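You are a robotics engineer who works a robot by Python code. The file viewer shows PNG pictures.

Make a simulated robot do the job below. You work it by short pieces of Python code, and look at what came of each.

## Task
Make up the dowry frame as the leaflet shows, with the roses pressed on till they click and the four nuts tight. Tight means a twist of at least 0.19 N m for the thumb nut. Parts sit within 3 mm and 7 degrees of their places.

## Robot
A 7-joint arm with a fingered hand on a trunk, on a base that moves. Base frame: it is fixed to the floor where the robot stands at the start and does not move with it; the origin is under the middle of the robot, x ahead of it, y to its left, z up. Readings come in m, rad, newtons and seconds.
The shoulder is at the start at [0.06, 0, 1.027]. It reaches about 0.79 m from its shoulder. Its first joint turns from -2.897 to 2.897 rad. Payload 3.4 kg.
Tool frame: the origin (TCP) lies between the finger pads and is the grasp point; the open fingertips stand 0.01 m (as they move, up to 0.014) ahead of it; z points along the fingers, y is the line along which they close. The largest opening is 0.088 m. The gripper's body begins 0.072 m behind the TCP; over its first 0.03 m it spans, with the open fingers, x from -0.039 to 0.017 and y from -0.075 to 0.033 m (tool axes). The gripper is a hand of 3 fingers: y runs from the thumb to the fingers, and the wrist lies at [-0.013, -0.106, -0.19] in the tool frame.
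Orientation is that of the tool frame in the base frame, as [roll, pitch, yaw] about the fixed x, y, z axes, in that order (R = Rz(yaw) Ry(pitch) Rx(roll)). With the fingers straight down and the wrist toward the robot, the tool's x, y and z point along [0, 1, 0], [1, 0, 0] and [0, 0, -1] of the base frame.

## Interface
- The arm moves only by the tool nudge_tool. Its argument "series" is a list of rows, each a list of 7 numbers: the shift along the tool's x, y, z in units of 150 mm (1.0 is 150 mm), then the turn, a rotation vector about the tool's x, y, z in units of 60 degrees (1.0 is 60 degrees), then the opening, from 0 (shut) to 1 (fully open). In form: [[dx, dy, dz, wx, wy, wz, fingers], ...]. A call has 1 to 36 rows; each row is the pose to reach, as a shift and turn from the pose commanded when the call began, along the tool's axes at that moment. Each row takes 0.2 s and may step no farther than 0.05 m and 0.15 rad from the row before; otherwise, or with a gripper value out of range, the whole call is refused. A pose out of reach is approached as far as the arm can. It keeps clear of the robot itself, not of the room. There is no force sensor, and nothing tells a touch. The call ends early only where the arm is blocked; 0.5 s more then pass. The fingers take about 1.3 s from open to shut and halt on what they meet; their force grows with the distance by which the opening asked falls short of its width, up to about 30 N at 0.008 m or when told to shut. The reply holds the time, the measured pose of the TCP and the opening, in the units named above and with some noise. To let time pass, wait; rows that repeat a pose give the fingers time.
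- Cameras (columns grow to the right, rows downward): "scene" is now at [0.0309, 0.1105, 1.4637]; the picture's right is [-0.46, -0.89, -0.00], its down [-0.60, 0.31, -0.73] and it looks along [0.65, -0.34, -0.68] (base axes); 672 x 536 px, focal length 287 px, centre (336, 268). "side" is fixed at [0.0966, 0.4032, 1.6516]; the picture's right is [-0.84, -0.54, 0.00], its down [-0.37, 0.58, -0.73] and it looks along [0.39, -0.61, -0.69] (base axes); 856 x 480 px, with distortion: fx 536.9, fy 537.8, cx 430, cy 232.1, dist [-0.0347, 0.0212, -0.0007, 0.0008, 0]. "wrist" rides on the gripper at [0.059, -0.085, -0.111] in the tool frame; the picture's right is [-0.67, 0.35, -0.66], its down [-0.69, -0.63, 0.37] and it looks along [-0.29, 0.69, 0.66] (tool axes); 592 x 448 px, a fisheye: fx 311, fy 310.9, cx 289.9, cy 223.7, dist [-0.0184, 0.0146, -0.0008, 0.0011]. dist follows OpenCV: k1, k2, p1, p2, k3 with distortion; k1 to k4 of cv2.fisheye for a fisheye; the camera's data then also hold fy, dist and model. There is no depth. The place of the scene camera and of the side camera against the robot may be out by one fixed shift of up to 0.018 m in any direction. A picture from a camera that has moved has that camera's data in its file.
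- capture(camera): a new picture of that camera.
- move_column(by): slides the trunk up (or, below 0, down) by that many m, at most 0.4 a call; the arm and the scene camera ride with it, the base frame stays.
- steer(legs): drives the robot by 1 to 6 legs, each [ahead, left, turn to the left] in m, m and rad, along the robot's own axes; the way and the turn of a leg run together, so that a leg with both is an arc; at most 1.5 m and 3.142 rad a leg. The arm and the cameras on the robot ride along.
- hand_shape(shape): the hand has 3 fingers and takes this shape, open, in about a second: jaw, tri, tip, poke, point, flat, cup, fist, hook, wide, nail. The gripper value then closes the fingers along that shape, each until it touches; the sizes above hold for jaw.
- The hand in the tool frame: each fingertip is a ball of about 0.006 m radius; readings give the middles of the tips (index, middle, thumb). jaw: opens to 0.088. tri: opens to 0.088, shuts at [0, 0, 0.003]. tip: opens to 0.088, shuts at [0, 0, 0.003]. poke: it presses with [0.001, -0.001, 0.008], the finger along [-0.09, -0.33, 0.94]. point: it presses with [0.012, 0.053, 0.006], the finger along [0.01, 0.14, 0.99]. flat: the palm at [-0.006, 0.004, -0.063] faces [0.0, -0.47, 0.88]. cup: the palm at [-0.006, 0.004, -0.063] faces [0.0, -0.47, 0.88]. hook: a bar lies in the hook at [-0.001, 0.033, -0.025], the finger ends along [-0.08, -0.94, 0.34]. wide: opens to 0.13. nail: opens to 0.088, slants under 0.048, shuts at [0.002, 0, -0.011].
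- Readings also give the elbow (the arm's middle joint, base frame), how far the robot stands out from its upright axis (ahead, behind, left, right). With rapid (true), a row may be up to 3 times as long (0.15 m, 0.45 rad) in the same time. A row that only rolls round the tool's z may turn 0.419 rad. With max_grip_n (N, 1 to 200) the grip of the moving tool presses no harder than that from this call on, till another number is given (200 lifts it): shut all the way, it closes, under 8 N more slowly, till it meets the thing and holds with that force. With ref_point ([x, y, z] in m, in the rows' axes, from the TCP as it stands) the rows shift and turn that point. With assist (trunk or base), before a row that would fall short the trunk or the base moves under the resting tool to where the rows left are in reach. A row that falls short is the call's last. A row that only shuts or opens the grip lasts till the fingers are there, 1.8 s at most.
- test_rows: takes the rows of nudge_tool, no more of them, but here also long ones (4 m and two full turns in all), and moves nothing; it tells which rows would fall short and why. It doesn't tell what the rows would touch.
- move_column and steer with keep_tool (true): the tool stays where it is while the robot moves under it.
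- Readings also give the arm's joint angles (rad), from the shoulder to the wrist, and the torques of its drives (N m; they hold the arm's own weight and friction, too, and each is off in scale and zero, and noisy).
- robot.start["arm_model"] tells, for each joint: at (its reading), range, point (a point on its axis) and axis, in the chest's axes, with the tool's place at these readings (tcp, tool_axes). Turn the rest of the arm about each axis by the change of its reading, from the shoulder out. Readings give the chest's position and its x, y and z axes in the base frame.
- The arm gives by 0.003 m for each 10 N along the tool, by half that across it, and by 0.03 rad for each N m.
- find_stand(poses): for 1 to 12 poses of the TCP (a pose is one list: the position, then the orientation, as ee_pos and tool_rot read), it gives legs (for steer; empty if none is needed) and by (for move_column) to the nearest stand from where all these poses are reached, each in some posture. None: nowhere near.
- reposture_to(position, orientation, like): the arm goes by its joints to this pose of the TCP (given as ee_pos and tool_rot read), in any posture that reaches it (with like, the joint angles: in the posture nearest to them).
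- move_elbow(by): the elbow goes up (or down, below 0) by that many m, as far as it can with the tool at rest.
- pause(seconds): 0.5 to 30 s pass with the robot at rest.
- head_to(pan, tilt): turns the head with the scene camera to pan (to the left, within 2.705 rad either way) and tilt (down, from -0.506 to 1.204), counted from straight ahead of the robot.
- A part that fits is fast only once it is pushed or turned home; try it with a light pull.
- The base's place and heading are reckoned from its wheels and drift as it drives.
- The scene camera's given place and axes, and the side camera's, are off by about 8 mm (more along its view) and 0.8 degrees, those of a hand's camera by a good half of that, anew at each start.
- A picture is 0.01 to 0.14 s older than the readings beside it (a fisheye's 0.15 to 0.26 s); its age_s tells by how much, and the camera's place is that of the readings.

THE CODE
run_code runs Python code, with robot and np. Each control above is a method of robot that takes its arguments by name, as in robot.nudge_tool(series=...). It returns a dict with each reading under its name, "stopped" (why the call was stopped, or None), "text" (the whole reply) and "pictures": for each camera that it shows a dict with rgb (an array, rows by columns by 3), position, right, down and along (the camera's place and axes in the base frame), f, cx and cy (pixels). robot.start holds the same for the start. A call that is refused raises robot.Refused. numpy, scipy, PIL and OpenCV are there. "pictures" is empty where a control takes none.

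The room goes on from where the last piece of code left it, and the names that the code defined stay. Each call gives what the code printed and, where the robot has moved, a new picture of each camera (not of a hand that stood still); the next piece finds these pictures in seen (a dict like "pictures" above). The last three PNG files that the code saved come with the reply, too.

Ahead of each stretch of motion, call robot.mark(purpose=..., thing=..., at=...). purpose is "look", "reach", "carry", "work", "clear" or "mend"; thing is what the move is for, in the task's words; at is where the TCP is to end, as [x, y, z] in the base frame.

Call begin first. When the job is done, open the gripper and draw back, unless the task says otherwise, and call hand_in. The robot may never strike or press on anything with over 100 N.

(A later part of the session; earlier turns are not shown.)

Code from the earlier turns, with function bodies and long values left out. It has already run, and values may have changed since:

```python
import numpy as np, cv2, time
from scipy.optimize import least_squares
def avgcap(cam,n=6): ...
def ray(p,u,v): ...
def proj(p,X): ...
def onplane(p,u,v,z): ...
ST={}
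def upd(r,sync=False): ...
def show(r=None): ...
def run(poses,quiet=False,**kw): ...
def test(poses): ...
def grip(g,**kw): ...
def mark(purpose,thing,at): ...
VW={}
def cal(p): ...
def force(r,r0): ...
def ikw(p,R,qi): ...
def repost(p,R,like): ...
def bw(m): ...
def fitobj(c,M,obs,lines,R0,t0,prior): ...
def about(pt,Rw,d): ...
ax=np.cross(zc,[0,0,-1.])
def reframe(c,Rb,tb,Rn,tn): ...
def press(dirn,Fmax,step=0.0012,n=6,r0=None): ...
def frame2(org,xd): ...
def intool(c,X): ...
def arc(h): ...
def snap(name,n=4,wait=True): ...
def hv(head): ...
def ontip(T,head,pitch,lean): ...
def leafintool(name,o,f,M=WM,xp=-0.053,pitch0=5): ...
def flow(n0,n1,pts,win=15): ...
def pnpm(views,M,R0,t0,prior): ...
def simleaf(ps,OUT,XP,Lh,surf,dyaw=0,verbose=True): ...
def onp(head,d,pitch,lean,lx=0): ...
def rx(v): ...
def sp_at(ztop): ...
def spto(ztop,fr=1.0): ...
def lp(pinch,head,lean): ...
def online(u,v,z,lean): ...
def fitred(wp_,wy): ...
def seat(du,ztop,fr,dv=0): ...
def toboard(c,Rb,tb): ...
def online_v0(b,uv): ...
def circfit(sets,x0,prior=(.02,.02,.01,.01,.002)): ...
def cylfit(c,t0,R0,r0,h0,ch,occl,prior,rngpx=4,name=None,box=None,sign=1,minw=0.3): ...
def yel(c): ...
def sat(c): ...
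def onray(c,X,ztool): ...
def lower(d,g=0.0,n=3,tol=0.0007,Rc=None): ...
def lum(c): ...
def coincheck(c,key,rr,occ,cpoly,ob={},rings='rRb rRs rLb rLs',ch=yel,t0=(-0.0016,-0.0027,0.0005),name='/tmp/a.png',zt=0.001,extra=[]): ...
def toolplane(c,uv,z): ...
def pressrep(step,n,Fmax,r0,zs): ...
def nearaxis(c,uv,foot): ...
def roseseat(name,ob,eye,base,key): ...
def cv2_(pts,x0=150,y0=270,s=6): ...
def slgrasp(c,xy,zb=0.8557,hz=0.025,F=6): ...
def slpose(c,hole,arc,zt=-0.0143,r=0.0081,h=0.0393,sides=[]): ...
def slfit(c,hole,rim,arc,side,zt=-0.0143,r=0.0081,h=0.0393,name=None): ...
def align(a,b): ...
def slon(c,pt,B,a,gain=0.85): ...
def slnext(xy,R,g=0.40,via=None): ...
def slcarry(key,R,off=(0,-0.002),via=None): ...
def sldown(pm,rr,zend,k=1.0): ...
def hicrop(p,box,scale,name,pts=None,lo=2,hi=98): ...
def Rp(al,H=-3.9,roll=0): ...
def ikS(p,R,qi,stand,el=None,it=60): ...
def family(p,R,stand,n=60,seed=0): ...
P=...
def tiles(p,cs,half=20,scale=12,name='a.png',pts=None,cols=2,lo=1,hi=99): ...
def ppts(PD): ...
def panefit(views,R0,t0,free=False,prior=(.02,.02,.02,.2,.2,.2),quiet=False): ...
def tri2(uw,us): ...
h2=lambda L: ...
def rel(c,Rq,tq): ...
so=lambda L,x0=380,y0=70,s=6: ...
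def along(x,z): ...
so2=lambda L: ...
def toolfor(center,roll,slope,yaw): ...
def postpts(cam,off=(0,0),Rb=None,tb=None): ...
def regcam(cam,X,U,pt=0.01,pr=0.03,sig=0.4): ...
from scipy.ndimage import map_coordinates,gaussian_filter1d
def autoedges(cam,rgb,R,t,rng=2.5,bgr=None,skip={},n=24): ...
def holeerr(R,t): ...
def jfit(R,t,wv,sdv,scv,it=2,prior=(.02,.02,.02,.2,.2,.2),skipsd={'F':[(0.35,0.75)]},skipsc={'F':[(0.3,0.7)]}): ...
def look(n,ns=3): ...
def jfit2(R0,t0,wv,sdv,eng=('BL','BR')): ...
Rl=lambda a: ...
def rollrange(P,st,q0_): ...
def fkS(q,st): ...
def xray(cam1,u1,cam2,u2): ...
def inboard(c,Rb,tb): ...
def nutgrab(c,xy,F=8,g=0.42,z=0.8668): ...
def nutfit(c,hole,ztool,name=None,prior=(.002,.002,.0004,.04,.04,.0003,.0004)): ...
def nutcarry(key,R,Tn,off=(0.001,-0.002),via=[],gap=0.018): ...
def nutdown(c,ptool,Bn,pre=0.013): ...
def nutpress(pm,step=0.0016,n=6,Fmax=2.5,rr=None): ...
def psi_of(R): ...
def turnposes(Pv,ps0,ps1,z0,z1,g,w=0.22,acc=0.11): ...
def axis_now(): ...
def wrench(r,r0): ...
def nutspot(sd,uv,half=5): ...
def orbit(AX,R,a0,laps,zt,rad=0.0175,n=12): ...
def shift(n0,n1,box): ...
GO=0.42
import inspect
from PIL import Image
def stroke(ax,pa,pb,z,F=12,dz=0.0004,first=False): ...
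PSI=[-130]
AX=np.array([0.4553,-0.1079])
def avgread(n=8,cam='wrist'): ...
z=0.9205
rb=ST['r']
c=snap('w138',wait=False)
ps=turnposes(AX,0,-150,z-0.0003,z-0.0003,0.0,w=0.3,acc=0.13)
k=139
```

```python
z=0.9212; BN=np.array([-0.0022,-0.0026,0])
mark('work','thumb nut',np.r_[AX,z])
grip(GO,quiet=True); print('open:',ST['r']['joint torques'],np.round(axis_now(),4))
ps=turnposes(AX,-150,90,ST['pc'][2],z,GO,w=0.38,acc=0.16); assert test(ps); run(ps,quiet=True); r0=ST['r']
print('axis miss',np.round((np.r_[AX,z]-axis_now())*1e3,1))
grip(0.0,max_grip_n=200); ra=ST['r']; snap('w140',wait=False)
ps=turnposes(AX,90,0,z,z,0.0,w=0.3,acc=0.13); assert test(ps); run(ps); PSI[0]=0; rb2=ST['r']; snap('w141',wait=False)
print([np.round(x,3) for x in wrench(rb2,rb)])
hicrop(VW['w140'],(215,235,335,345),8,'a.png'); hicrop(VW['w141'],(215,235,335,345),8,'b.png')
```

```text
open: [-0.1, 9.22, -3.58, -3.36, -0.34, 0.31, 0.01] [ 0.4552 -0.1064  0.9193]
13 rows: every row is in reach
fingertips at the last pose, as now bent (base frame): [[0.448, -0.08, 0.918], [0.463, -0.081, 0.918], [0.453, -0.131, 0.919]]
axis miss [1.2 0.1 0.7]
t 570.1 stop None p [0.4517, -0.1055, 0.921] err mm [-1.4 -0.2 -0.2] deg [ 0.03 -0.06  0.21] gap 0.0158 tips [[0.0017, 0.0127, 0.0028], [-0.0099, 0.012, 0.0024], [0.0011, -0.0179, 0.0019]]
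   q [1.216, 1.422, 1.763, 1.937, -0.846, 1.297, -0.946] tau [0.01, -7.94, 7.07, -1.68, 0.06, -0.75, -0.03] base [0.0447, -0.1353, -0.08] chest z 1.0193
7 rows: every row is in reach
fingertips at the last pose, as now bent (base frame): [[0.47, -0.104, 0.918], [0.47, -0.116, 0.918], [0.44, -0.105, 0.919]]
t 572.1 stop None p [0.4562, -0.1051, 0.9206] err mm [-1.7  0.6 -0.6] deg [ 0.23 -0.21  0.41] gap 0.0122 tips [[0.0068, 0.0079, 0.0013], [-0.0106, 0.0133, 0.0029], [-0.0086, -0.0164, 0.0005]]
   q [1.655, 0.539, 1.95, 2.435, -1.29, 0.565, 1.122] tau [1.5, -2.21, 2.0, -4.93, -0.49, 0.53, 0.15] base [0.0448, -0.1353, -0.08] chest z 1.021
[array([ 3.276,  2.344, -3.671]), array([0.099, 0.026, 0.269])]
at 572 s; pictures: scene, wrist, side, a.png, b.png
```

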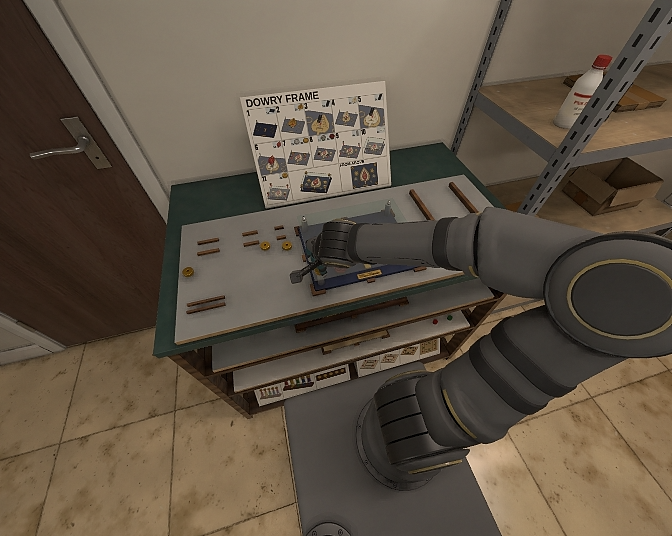

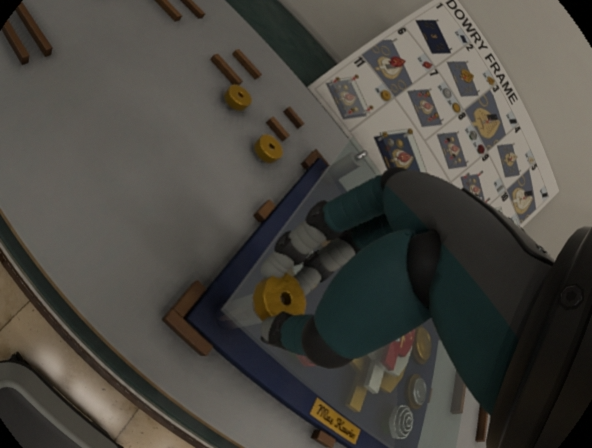

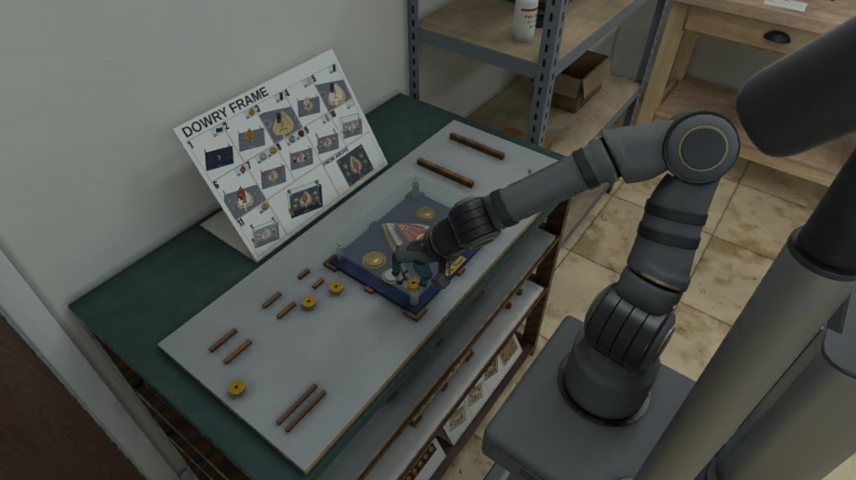

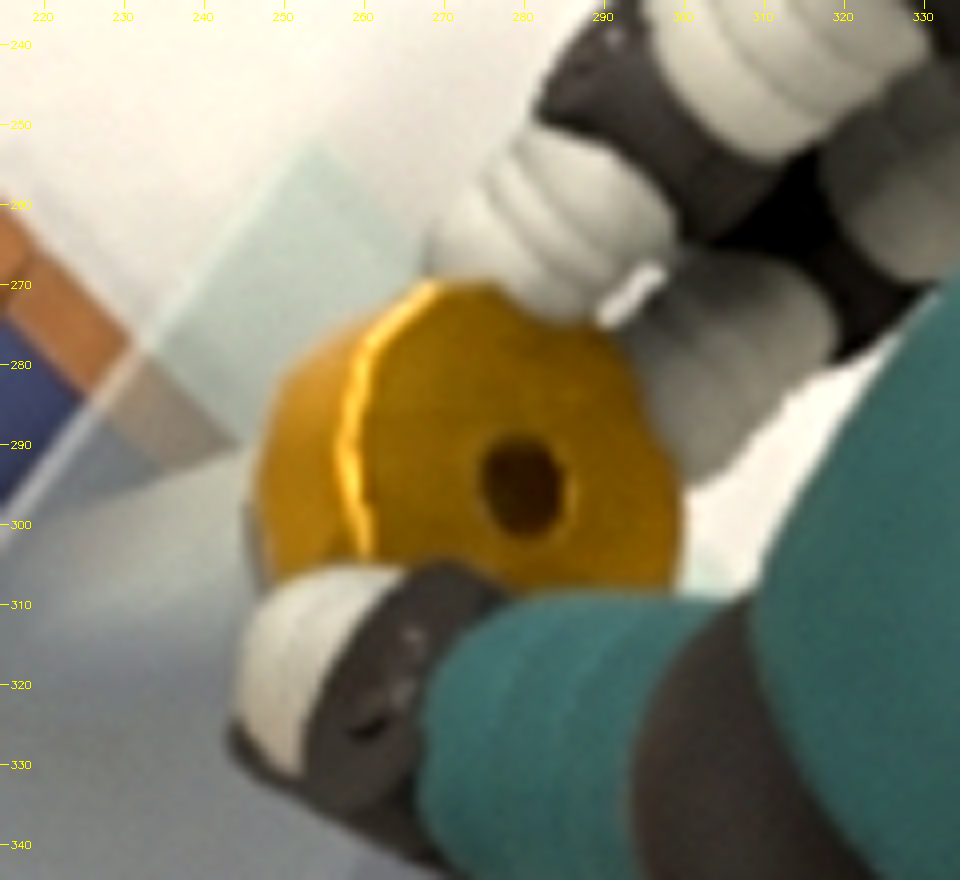

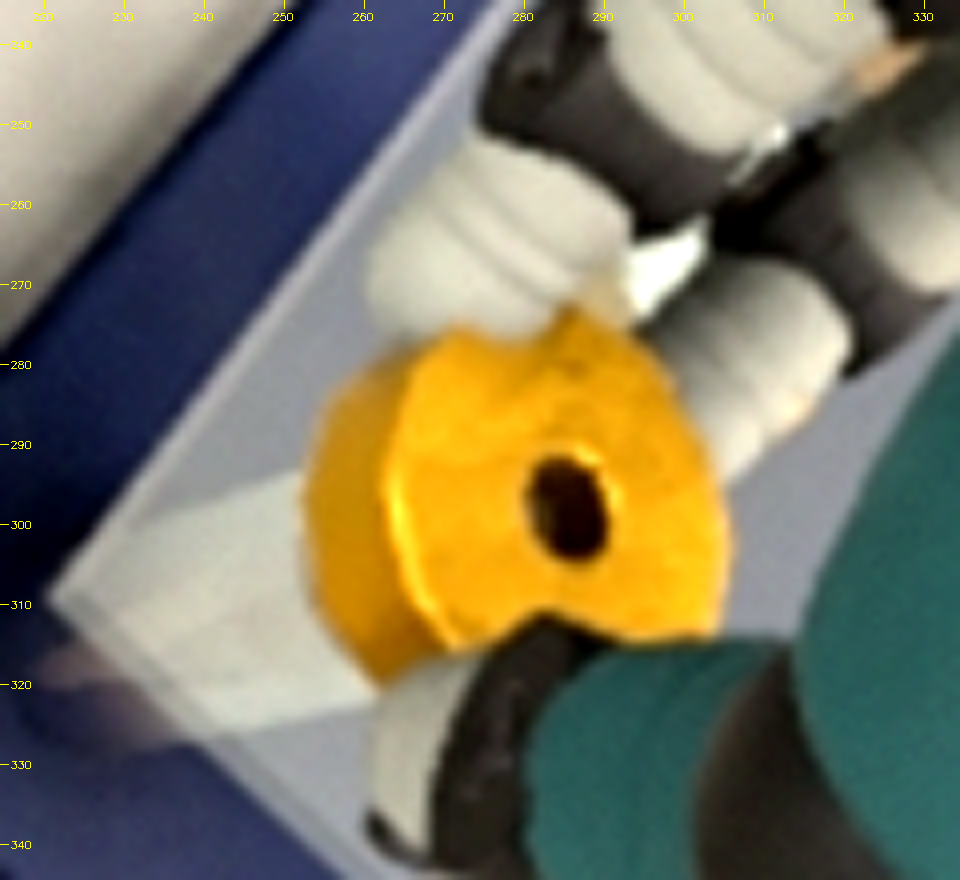

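```python
ps=turnposes(AX,0,-25,z,z,0.0,w=0.15,acc=0.1); run(ps); PSI[0]=-25; rb3=ST['r']; snap('w142',wait=False)
upd(robot.pause(seconds=0.5)); show(); rb4=ST['r']
hicrop(VW['w142'],(215,235,335,345),8,'a.png')
```

```text
t 573.7 stop None p [0.4633, -0.1059, 0.9218] err mm [4.7 1.1 0.6] deg [ 0.12 -0.16 -0.03] gap 0.0027 tips [[0.0044, 0.0007, 0.0012], [-0.0101, 0.0044, 0.0033], [0.0132, 0.0112, -0.0081]]
   q [1.614, 0.284, 2.011, 2.374, -1.187, 0.714, 1.587] tau [-0.67, 0.52, 1.77, -0.37, 1.17, 1.27, -0.24] base [0.0449, -0.1354, -0.08] chest z 1.0206
t 574.2 stop None p [0.4635, -0.1062, 0.9221] err mm [4.9 0.8 0.9] deg [-0.01 -0.16  0.03] gap 0.0013 tips [[0.0044, 0.0007, 0.0012], [-0.0097, 0.0051, 0.0025], [0.013, 0.0111, -0.0086]]
   q [1.614, 0.284, 2.011, 2.372, -1.187, 0.714, 1.585] tau [-0.53, 0.19, 2.06, 0.35, 1.18, 1.25, -0.23] base [0.0448, -0.1354, -0.08] chest z 1.0205
at 574 s; pictures: scene, wrist, side, a.png
```

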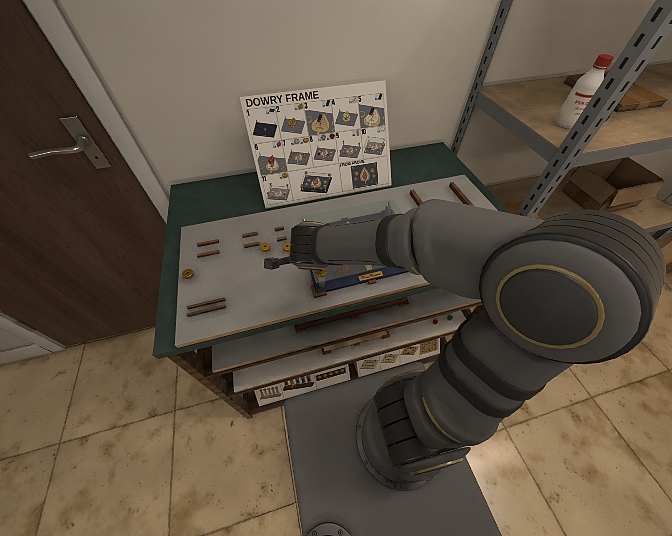

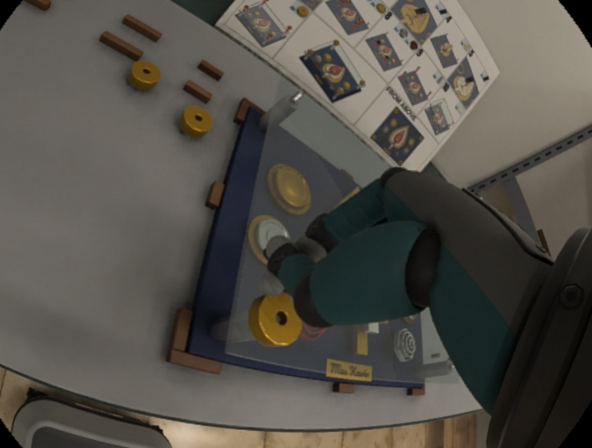

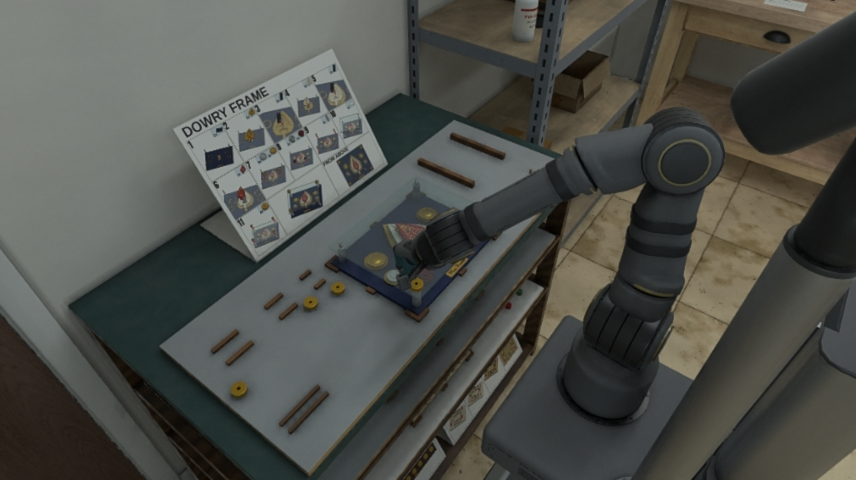

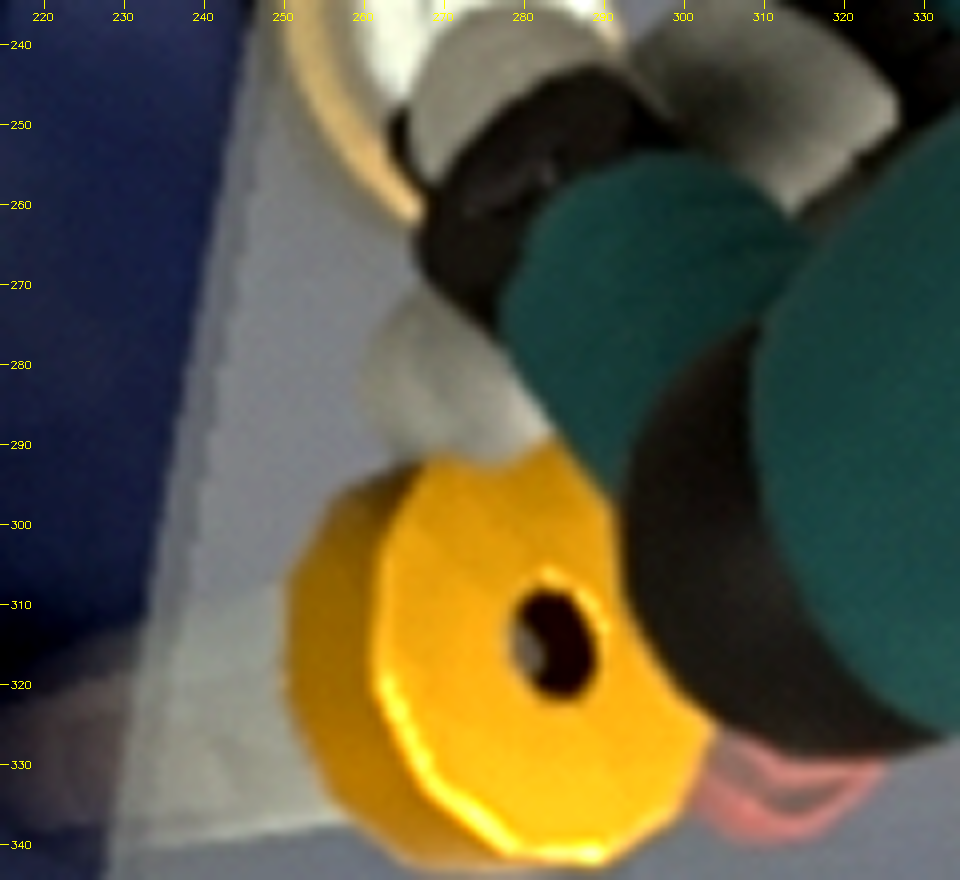

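```python
c=cal(VW['w142']) if 'tR' not in VW['w142'] else VW['w142']
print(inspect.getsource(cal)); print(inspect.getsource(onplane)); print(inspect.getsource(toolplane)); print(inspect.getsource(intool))
P=onplane(c,(284,315),0.921); print(P,intool(c,P)); print([np.round(x,2) for x in wrench(rb4,rb2)])
```

```text
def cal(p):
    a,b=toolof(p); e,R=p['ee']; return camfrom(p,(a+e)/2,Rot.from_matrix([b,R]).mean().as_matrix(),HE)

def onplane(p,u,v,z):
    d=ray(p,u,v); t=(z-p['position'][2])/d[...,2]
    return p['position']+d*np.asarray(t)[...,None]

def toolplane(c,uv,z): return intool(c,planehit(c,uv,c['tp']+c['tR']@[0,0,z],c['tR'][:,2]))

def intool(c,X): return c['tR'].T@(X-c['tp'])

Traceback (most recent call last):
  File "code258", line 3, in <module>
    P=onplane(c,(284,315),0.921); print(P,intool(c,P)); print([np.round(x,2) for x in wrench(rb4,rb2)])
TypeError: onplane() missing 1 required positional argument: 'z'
at 574 s; pictures: none, as the robot has not moved
```

```python
P=onplane(c,284,315,0.921); print(P,intool(c,P)); print([np.round(x,2) for x in wrench(rb4,rb2)])
print([np.round(shift('sd139','sd139',b),2) for b in [(407,298,421,309)]])
VW['sd142']=avgcap('side',6)
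for b in [(405,304,428,320),(442,268,452,279),(228,380,245,396),(300,295,318,310),(450,132,470,146),(150,338,175,354),(295,462,318,476),(70,295,90,312)]: print(b,np.round(shift('sd139','sd142',b),2))
```

```text
[ 0.45141089 -0.11092057  0.921     ] [-0.00973953 -0.00872304  0.00093346]
[array([15.83, -2.43, -0.27]), array([-0.03, -0.01, -0.11])]
[array([0., 0.])]
(405, 304, 428, 320) [2.19 0.59]
(442, 268, 452, 279) [ 1.96 -0.06]
(228, 380, 245, 396) [2.32 1.55]
(300, 295, 318, 310) [1.75 0.97]
(450, 132, 470, 146) [0.42 0.15]
(150, 338, 175, 354) [1.78 1.74]
(295, 462, 318, 476) [3.71 1.63]
(70, 295, 90, 312) [-0.01  0.02]
at 574 s; pictures: none, as the robot has not moved
```

```python
p0=ST['pc'].copy(); R=ST['Rc']; AX=np.array([0.4520,-0.1100])
tgt=np.r_[AX,0.940]-R@BN; mark('mend','thumb nut',tgt)
run([(p0+[0.007,0.001,0.0],R,0.0),(p0+[0.013,0.001,0.004],R,0.0),(p0+[0.013,0.001,0.013],R,0.0),(p0+[0.007,0,0.019],R,0.2),(tgt,R,GO)],max_grip_n=3)
c=cal(snap('w143')); show()
VW['sd143']=avgcap('side',6)
for b in [(405,304,428,320),(442,268,452,279),(228,380,245,396),(300,295,318,310),(450,132,470,146)]: print(b,np.round(shift('sd139','sd143',b),2))
hicrop(c,(195,235,315,345),8,'a.png')
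```

```text
t 575.8 stop None p [0.4545, -0.1103, 0.9395] err mm [-0.8 -1.2 -0.5] deg [-0.07  0.13 -0.03] gap 0.0334 tips [[0.0049, 0.0237, 0.0027], [-0.0103, 0.0248, 0.0032], [0.0005, -0.025, 0.0019]]
   q [1.655, 0.389, 2.084, 2.367, -1.187, 0.824, 1.536] tau [-0.5, -0.45, 1.95, -4.54, -0.25, -0.03, 0.0] base [0.0448, -0.1353, -0.08] chest z 1.0217
t 576.3 stop None p [0.4546, -0.1103, 0.9395] err mm [-0.7 -1.2 -0.5] deg [-0.07  0.13 -0.03] gap 0.0369 tips [[0.0049, 0.0237, 0.0027], [-0.0103, 0.0248, 0.0032], [-0.0007, -0.0249, 0.0012]]
   q [1.655, 0.389, 2.084, 2.365, -1.185, 0.824, 1.536] tau [-0.16, -0.42, 2.16, -4.38, -0.33, -0.08, 0.02] base [0.0448, -0.1353, -0.08] chest z 1.0217
(405, 304, 428, 320) [2.2 0.6]
(442, 268, 452, 279) [1.95 0.05]
(228, 380, 245, 396) [2.33 1.57]
(300, 295, 318, 310) [1.77 0.99]
(450, 132, 470, 146) [0.4  0.15]
at 576 s; pictures: scene, wrist, side, a.png
```

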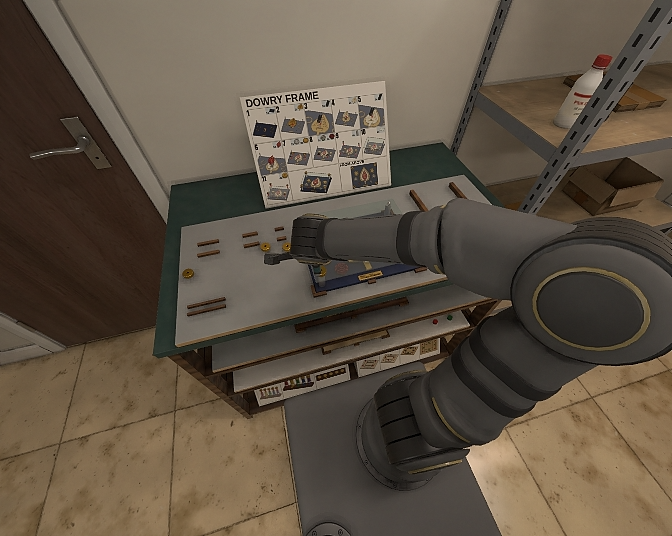

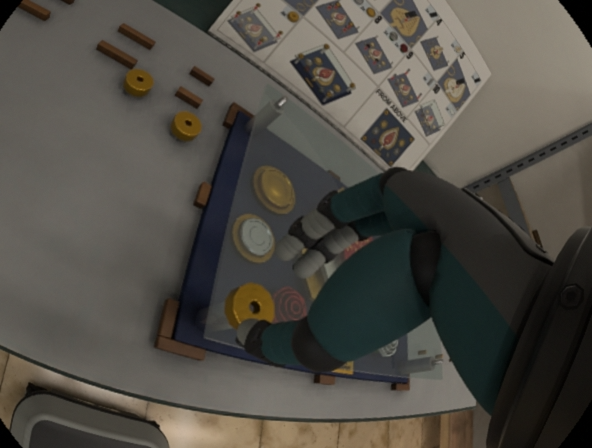

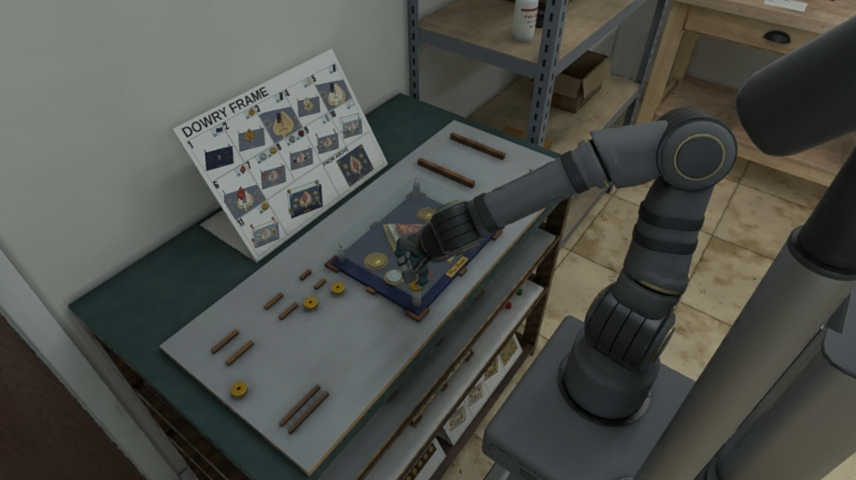

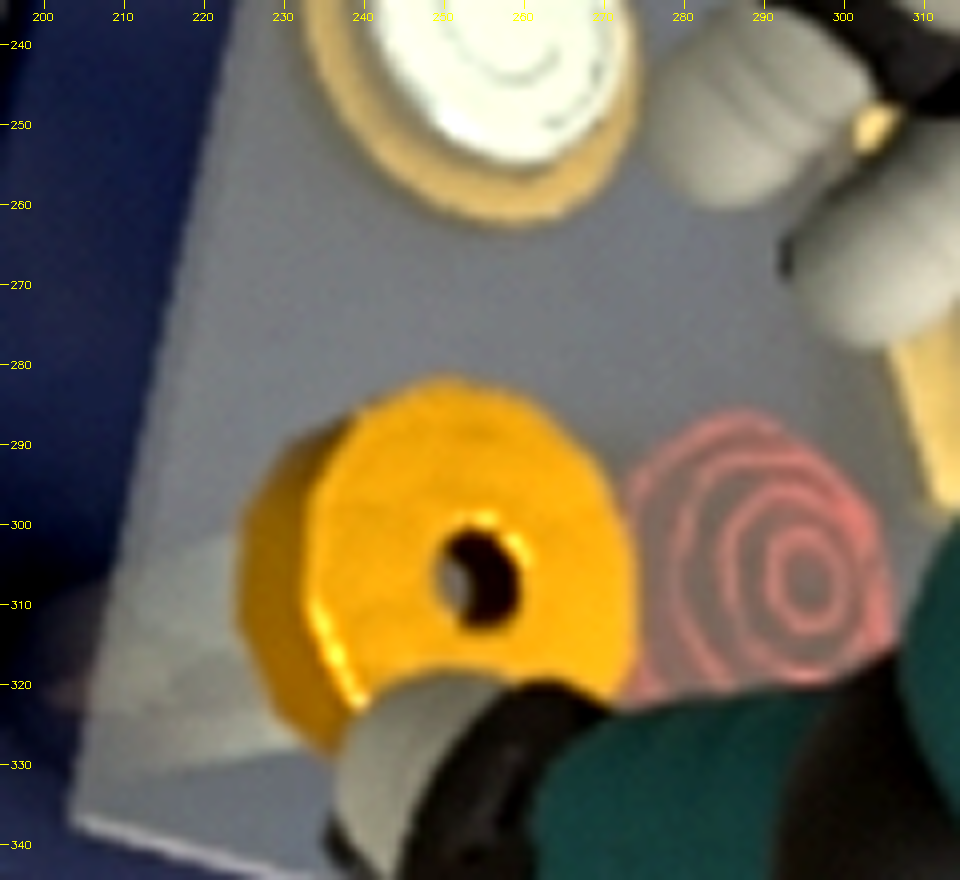

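```python
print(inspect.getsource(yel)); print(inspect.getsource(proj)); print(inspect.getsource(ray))
c2=cal(VW['w142']); c3=cal(VW['w143'])
for zz in (0.918,0.920,0.922): print(zz,np.round(onplane(c2,283.6,315,zz),4),np.round(onplane(c3,254.3,307,zz),4))
def facets(c,cen,name=None,rng=None):
    """radius of the top face's outline against the background, per angle"""
    Y=yel(c); th=np.radians(np.arange(0,360,2.)); rr=np.arange(0.009,0.0165,0.0001); out=[]
    for t in th:
        X=cen+np.c_[rr*np.cos(t),rr*np.sin(t),0*rr]; uv=proj(c,X); v=map_coordinates(Y,[uv[:,1],uv[:,0]],order=3)
        hi=np.median(v[:12]); lo=np.median(v[-12:]); 
        if hi-lo<0.5*abs(hi): out.append(np.nan); continue
        k=np.where(v<(hi+lo)/2)[0][0]; out.append(rr[k-1]+1e-4*(v[k-1]-(hi+lo)/2)/(v[k-1]-v[k]) if k>0 else np.nan)
    return th,np.array(out)
import matplotlib; matplotlib.use('Agg'); import matplotlib.pyplot as plt
fig,ax=plt.subplots(2,1,figsize=(12,7))
for a,cc,uv in ((ax[0],c2,(283.6,315)),(ax[1],c3,(254.3,307))):
    th,r=facets(cc,onplane(cc,*uv,0.921)); a.plot(np.degrees(th),r*1e3,'.-'); a.set_xlim(0,360); a.set_xticks(range(0,361,30)); a.grid()
fig.savefig('a.png')
```

```text
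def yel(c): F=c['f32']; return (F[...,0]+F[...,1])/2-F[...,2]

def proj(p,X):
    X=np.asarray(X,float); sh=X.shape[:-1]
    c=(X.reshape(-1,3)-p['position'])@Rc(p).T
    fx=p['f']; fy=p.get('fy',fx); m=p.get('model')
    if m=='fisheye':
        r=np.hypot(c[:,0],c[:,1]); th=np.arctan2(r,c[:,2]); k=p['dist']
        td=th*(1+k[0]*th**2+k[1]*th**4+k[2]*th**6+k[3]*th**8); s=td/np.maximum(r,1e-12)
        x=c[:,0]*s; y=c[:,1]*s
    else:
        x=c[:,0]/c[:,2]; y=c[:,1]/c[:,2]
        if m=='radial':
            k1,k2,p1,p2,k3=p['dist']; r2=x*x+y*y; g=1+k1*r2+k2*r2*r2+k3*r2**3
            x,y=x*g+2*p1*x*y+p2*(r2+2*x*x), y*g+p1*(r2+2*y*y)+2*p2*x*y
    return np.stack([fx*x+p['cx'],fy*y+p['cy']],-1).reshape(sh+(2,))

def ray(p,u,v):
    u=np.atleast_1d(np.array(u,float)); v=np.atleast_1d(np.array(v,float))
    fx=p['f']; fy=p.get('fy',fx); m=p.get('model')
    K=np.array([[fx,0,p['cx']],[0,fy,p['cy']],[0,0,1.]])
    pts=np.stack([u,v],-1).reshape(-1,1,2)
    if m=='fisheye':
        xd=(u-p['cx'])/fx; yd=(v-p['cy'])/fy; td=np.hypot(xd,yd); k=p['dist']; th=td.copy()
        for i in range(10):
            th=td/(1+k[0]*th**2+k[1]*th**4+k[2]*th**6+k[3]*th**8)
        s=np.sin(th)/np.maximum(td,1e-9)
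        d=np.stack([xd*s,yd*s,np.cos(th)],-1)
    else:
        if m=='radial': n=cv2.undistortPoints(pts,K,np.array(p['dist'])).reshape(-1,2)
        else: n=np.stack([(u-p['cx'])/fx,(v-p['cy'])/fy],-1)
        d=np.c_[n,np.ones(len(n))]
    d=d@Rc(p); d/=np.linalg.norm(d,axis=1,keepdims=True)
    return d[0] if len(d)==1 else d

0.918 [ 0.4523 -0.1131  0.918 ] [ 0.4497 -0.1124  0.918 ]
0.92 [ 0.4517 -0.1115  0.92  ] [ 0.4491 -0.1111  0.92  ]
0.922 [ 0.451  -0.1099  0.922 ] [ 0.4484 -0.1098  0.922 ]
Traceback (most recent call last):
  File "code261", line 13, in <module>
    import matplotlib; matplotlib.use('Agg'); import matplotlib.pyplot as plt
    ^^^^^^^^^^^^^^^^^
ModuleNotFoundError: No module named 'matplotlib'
at 576 s; pictures: none, as the robot has not moved
```

```python
def phase(c,hole,z=0.921,name=None,verbose=True,skip=[]):
    cen=onplane(c,*hole,z); th,r=facets(c,cen); v=c['position']-cen; a0=np.arctan2(v[1],v[0])
    far=np.cos(th-a0)<0.05; ok=np.isfinite(r)&far&(r>0.0108)&(r<0.0140)
    for a,b in skip: ok&=~((np.degrees(th)>=a)&(np.degrees(th)<=b))
    best=[]
    for ph in np.arange(0,30,0.5):
        def res(x):
            d=(th[ok]-np.radians(ph))%(np.pi/6)-np.pi/12
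            return (r[ok]-(x[0]*np.cos(np.pi/12)/np.cos(d)+x[1]*np.cos(th[ok])+x[2]*np.sin(th[ok])))*1e3
        s=least_squares(res,[0.0125,0,0],loss='cauchy',f_scale=0.12,x_scale=1e-3); best.append((s.cost,ph,s.x))
    cs=np.array([b[0] for b in best]); b=best[int(cs.argmin())]
    if verbose: print('corner at',b[1],'n',ok.sum(),'cost',round(cs.min(),3),round(cs.max(),3),'r',np.round(b[2]*1e3,2))
    if name:
        g=np.arange(-0.02,0.02,0.00005); X,Y=np.meshgrid(g,g); P=cen+np.stack([-Y,-X,0*X],-1); uv=proj(c,P).astype(np.float32)
        im=cv2.remap(c['f32'],uv[...,0],uv[...,1],cv2.INTER_CUBIC); im=np.clip(im/np.percentile(im,99)*255,0,255).astype(np.uint8)
        for k in range(12):
            t=np.radians(b[1]+30*k); x=b[2][0]*np.cos(t)+b[2][1]; y=b[2][0]*np.sin(t)+b[2][2]; cv2.circle(im,(int((-y+0.02)/0.00005),int((-x+0.02)/0.00005)),4,(255,0,0),-1)
        Image.fromarray(im).save(name)
    return b[1]
phase(c2,(283.6,315),name='a.png'); phase(c3,(254.3,307),name='b.png'); phase(cal(VW['w141']),(285.5,298),name='c.png')
for n,h in (('w140',(279.7,295.3)),('w139',(286,296.3)),('w138',(287.5,296.8)),('w137',(281.5,292))): print(n,end=' '); phase(cal(VW[n]),h)
```

```text
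corner at 19.0 n 54 cost 0.561 0.74 r [12.24 -0.94 -0.68]
corner at 19.5 n 93 cost 0.556 1.04 r [13.14 -0.04  0.14]
corner at 28.5 n 69 cost 0.623 0.825 r [13.22 -0.37  0.08]
w140 corner at 24.5 n 67 cost 0.868 1.076 r [13.06  0.   -0.41]
w139 corner at 5.5 n 68 cost 0.333 0.657 r [13.23  0.21  0.2 ]
w138 corner at 9.0 n 70 cost 0.396 0.723 r [ 1.292e+01 -1.000e-02 -2.800e-01]
w137 corner at 27.0 n 86 cost 0.521 0.971 r [13.01 -0.07  0.17]
at 576 s; pictures: a.png, b.png, c.png
```

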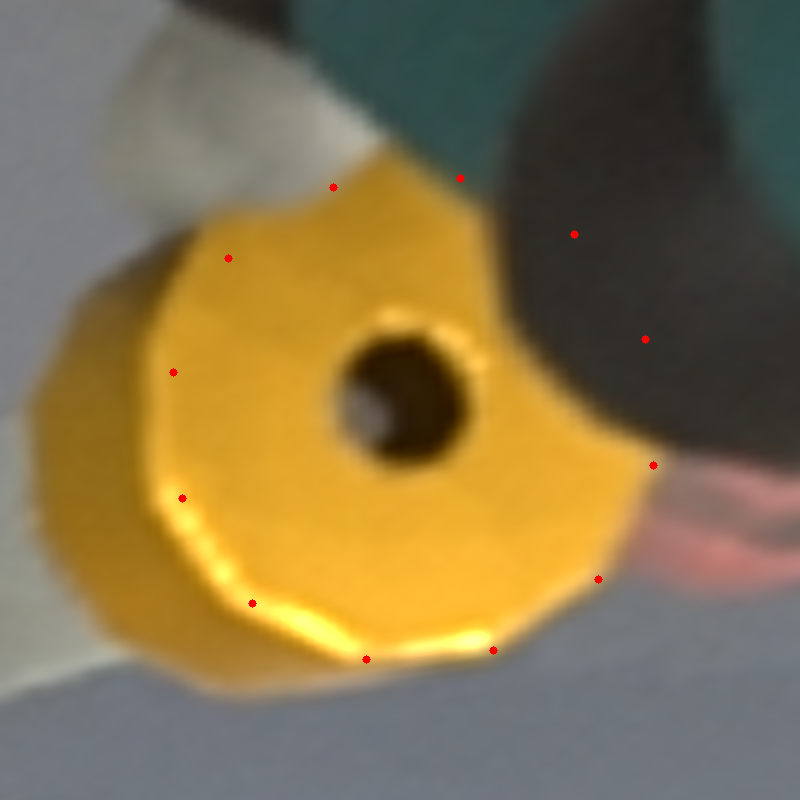

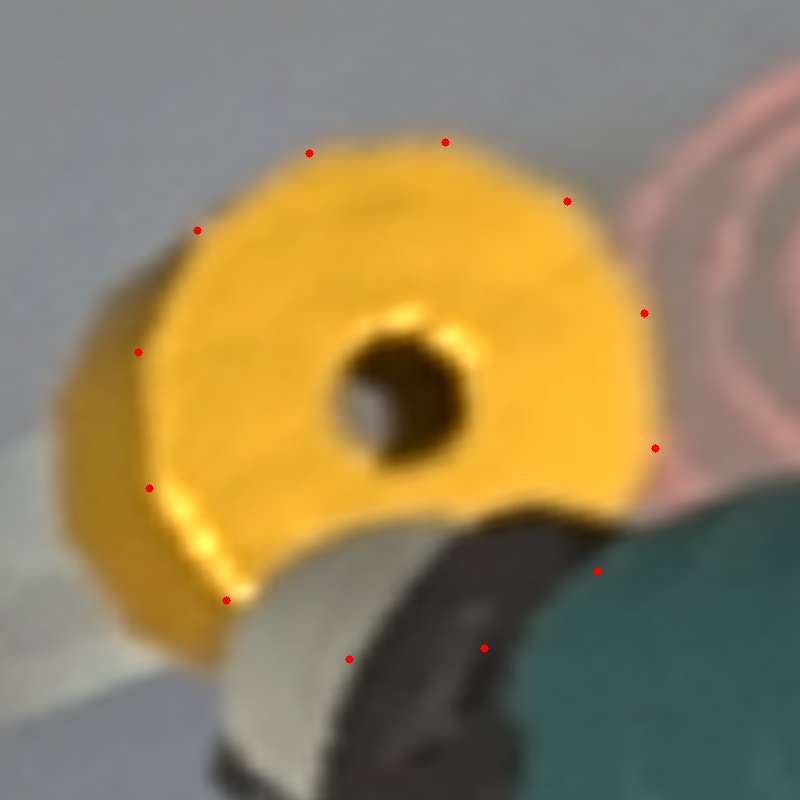

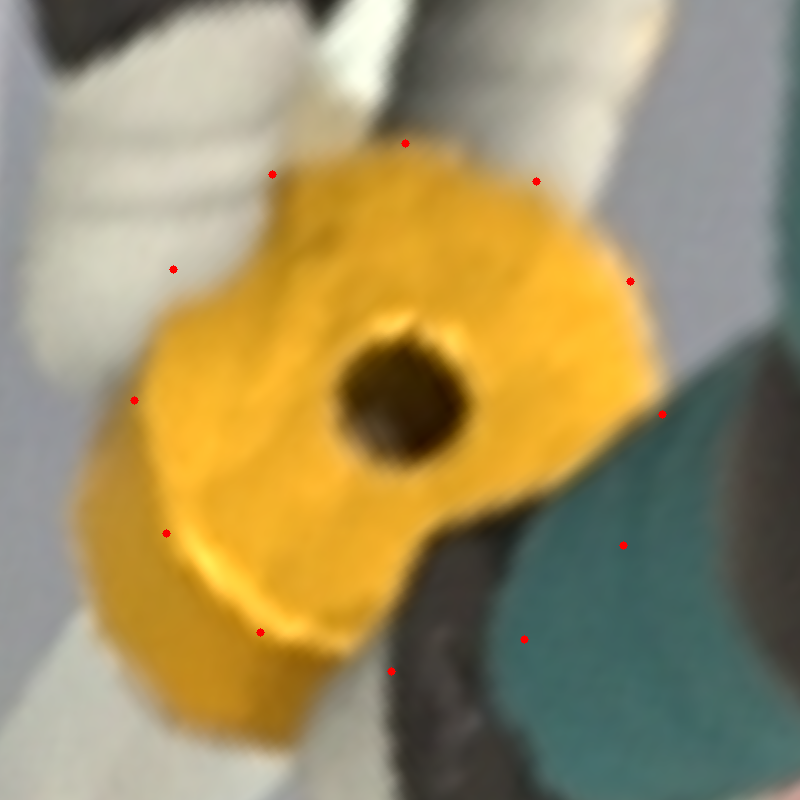

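```python
BN=np.array([-0.002,-0.002,0]); ZL=0.9186
P=onplane(c3,254.3,307,0.921); Pt=intool(c3,P); print(np.round(Pt*1e3,1))
d=c3['tR']@np.r_[Pt[:2]-BN[:2],0]; pm=np.r_[(ST['p']+d)[:2],ZL]; d=pm-ST['p']; p0=ST['pc'].copy(); mark('mend','thumb nut',pm); rr=ST['r']
run([(p0+d*np.array(f),ST['Rc'],GO) for f in ((.7,.7,.25),(1,1,.62),(1,1,.9),(1,1,.97))],quiet=True); print('miss',np.round((pm-ST['p'])*1e3,1),np.round(force(ST['r'],rr),1))
c=cal(snap('w144')); show(); hicrop(c,(215,235,335,345),8,'a.png')
```

```text
[-2.7 -5.5 18.8]
miss [-0.2  0.7 -1.3] [-2.2  0.5  3.1]
t 577.9 stop None p [0.4515, -0.1103, 0.9199] err mm [-0.4 -2.   0.2] deg [-0.07  0.13 -0.03] gap 0.0369 tips [[0.0049, 0.0237, 0.0027], [-0.0103, 0.0248, 0.0032], [-0.0007, -0.0249, 0.0012]]
   q [1.662, 0.323, 2.063, 2.409, -1.21, 0.738, 1.6] tau [-0.09, 0.32, 1.86, -4.27, -0.32, -0.03, 0.03] base [0.0448, -0.1353, -0.08] chest z 1.022
at 578 s; pictures: scene, wrist, side, a.png
```

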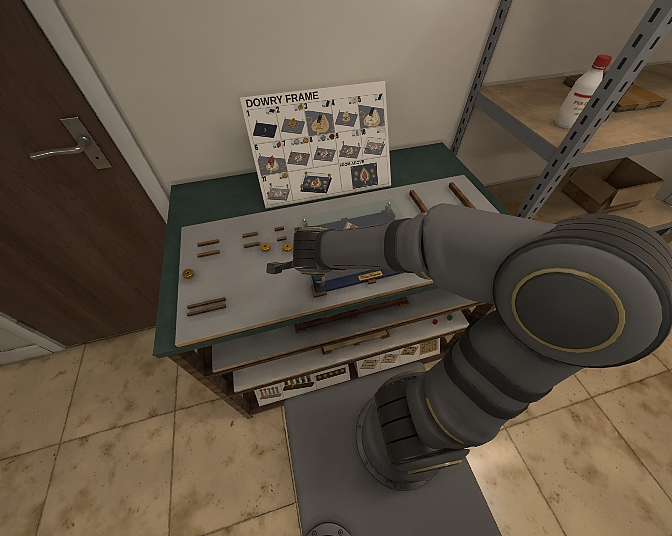

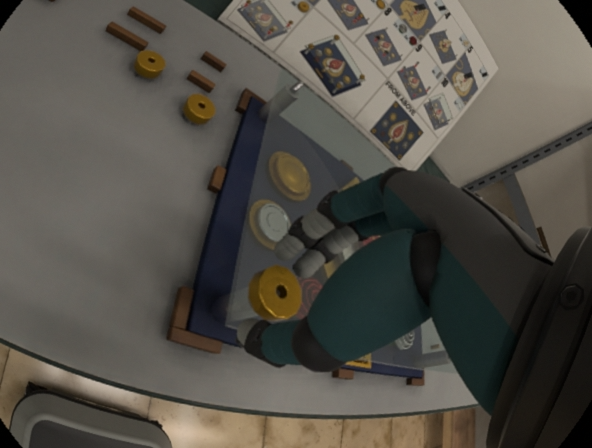

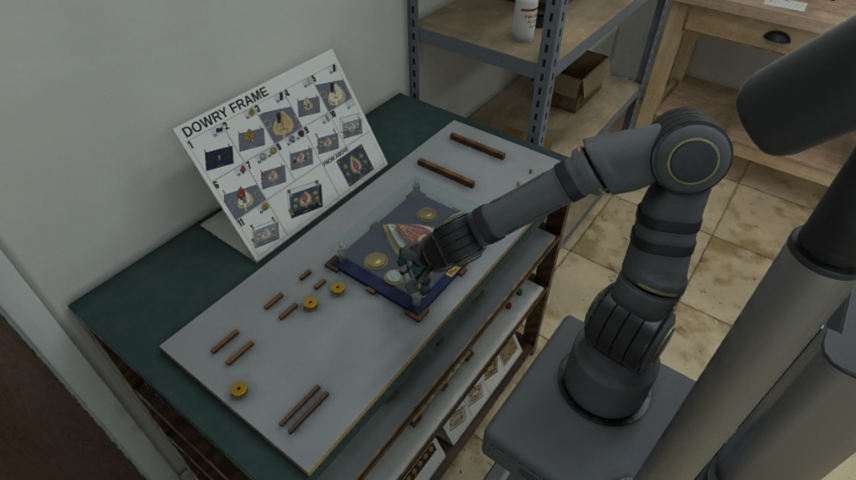

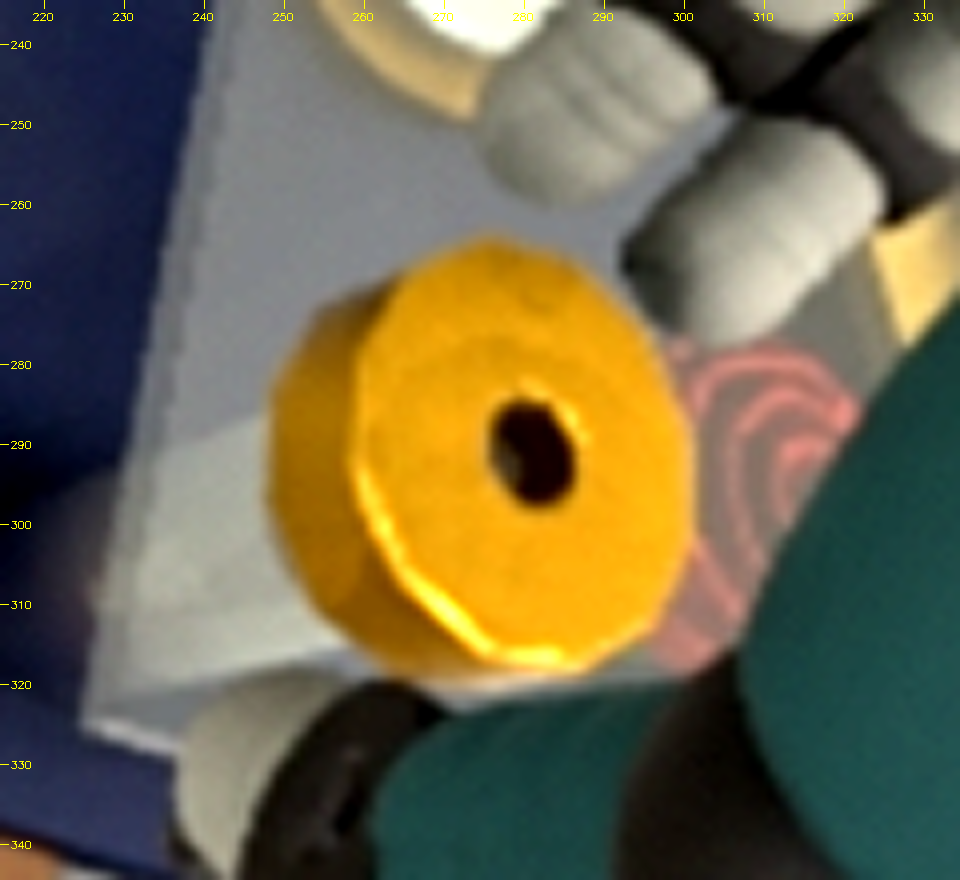

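```python
phase(c,(281,291)); print(np.round(intool(c,onplane(c,281,291,0.921))*1e3,1))
def rd(n=2,q=False):
    rs=[ST['r']]+[upd(robot.pause(seconds=0.5)) for i in range(n-1)]; r=dict(rs[-1]); r['joint torques']=np.mean([x['joint torques'] for x in rs],0)
    if not q: print('tau',np.round(r['joint torques'],2),'j7',[x['joint torques'][6] for x in rs],'tips',np.round(np.array(r['fingertips'])*1e3,1).tolist(),'z',r['ee_pos'][2],'err',np.round((ST['p']-ST['pc'])*1e3,1))
    return r
def twist(dpsi,dz=0.0,w=0.14,acc=0.1):
    ax=ST['pc']+ST['Rc']@BN; ps=turnposes(ax,PSI[0],PSI[0]+dpsi,ax[2],ax[2]+dz,ST['g'],w=w,acc=acc); r=run(ps,quiet=True); assert not r['stopped']; PSI[0]+=dpsi
mark('work','thumb nut',pm)
run([(ST['pc']+[0,0,-0.0014],ST['Rc'],GO-0.06)],quiet=True); rfree=ST['r']; print(ST['p'],rfree['joint torques'])
grip(0.0,max_grip_n=200,quiet=True); rA=rd(2)
twist(-18); rB=rd(2); print([np.round(x,2) for x in wrench(rB,rA)])
c=cal(snap('w145',wait=False)); hicrop(c,(215,235,335,345),8,'a.png')
```

```text
corner at 19.0 n 93 cost 0.124 0.853 r [13.08 -0.25  0.08]
[-1.6 -1.  -1. ]
[ 0.4508 -0.1096  0.9193] [-0.04, 0.03, 1.87, -4.2, -0.3, -0.03, 0.02]
tau [ 0.5  -0.24  1.02 -3.92 -0.32  0.48 -0.03] j7 [-0.02, -0.04] tips [[7.1, 9.2, 2.9], [-9.9, 13.0, 3.3], [-0.9, -15.4, 2.4]] z 0.9183 err [ 0.9  2.1 -0. ]
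tau [ 0.04  0.61  0.06 -1.05  0.66  1.93 -0.31] j7 [-0.28, -0.34] tips [[4.8, 2.8, 1.6], [-7.3, 8.2, 1.9], [12.5, 8.5, -6.5]] z 0.9185 err [ 5.  -2.2  0.2]
[array([11.47,  0.86, -3.23]), array([-0.02, -0.02,  0.06])]
at 585 s; pictures: scene, wrist, side, a.png
```

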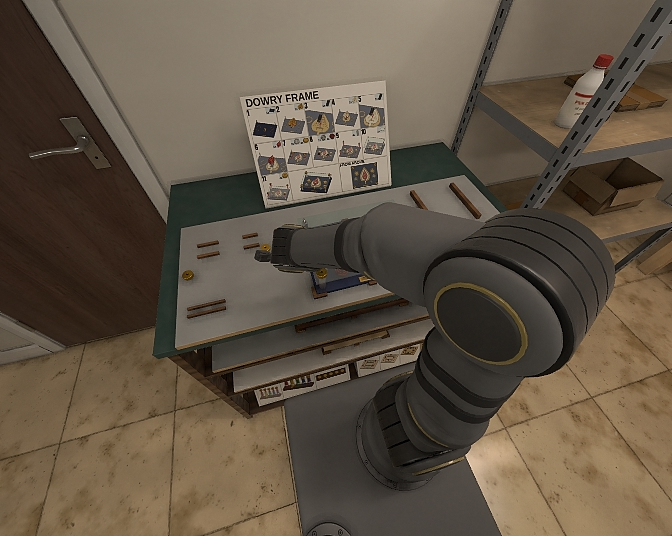

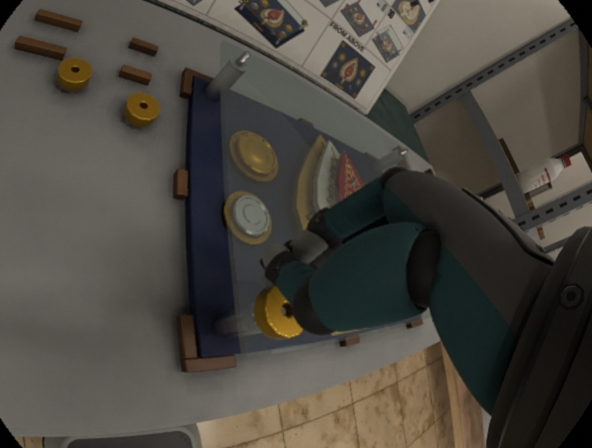

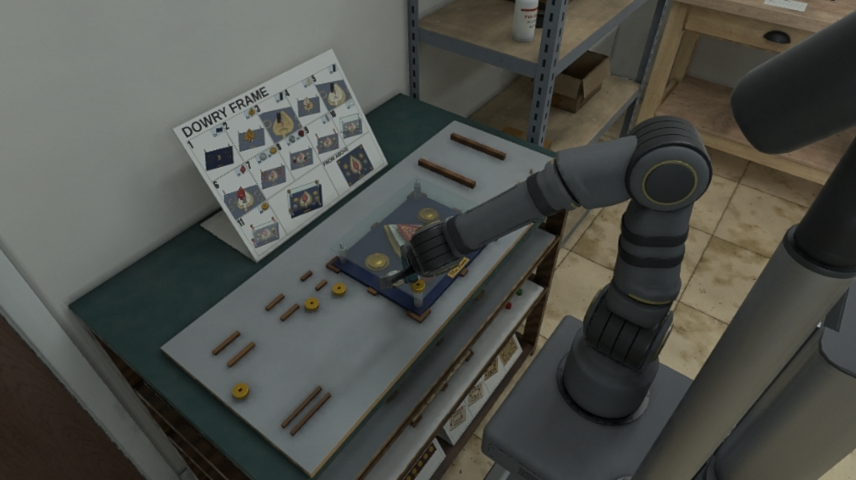

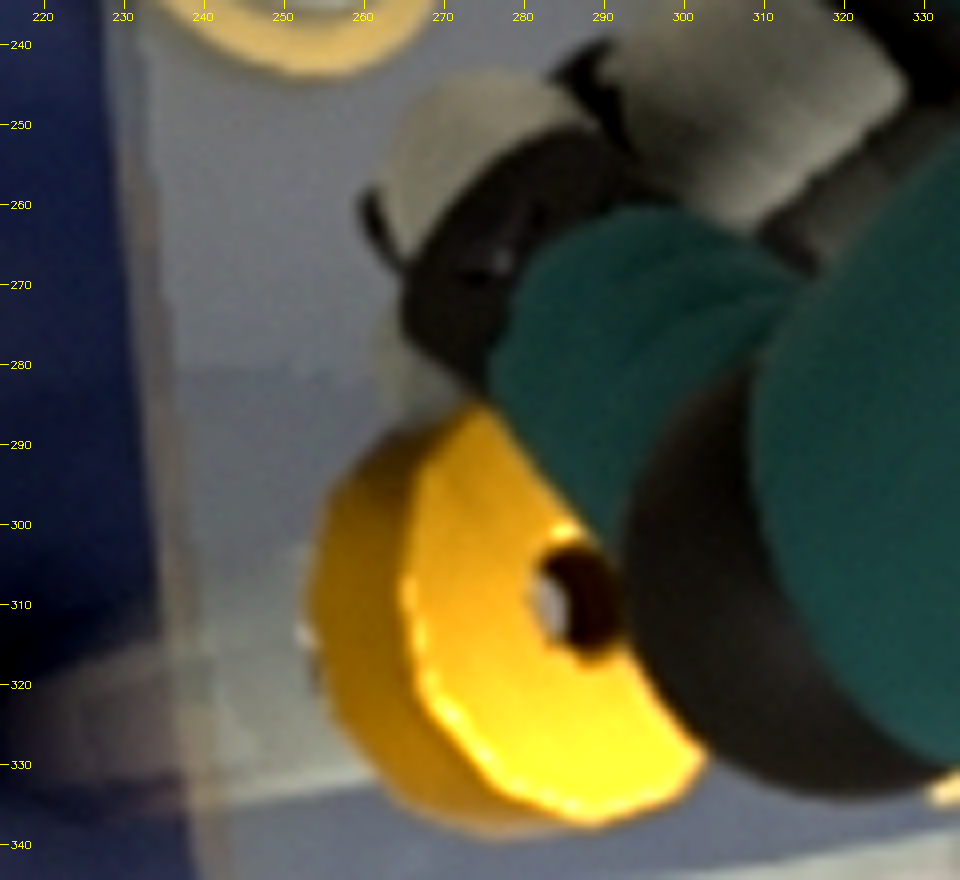

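```python
c=cal(VW['w145']); P=onplane(c,286.5,310,0.921); print(P,np.round(intool(c,P)*1e3,1)); AX=P[:2]+[-0.002,0.0]
p0=ST['pc'].copy(); R=ST['Rc']; BN=np.array([0.0005,-0.002,0]); tgt=np.r_[AX,0.935]-R@BN; mark('mend','thumb nut',tgt)
run([(p0+[0.007,-0.001,0.0],R,0.0),(p0+[0.012,-0.001,0.004],R,0.0),(p0+[0.012,-0.001,0.014],R,0.0),(p0+[0.006,0,0.018],R,0.2),(tgt,R,GO)],max_grip_n=3)
c=cal(snap('w146'))
VW['sd146']=avgcap('side',6)
for b in [(405,304,428,320),(228,380,245,396),(300,295,318,310),(450,132,470,146)]: print(b,np.round(shift('sd143','sd146',b),2))
hicrop(c,(195,235,315,345),8,'a.png')
```

```text
[ 0.44580151 -0.11053931  0.921     ] [-7.7 -8.  -2.6]
t 587.9 stop None p [0.4455, -0.1136, 0.9354] err mm [ 0.6 -1.3  0.4] deg [-0.1  -0.27 -0.13] gap 0.0336 tips [[0.0049, 0.0243, 0.0035], [-0.0092, 0.0242, 0.0043], [-0.0001, -0.0252, 0.0025]]
   q [1.6, 0.26, 2.084, 2.334, -1.08, 0.956, 1.813] tau [0.32, 0.79, 1.81, -3.99, -0.46, 0.16, 0.0] base [0.0448, -0.1353, -0.08] chest z 1.0207
(405, 304, 428, 320) [1.62 0.82]
(228, 380, 245, 396) [1.63 1.58]
(300, 295, 318, 310) [1.34 1.01]
(450, 132, 470, 146) [0.36 0.3 ]
at 588 s; pictures: scene, wrist, side, a.png
```

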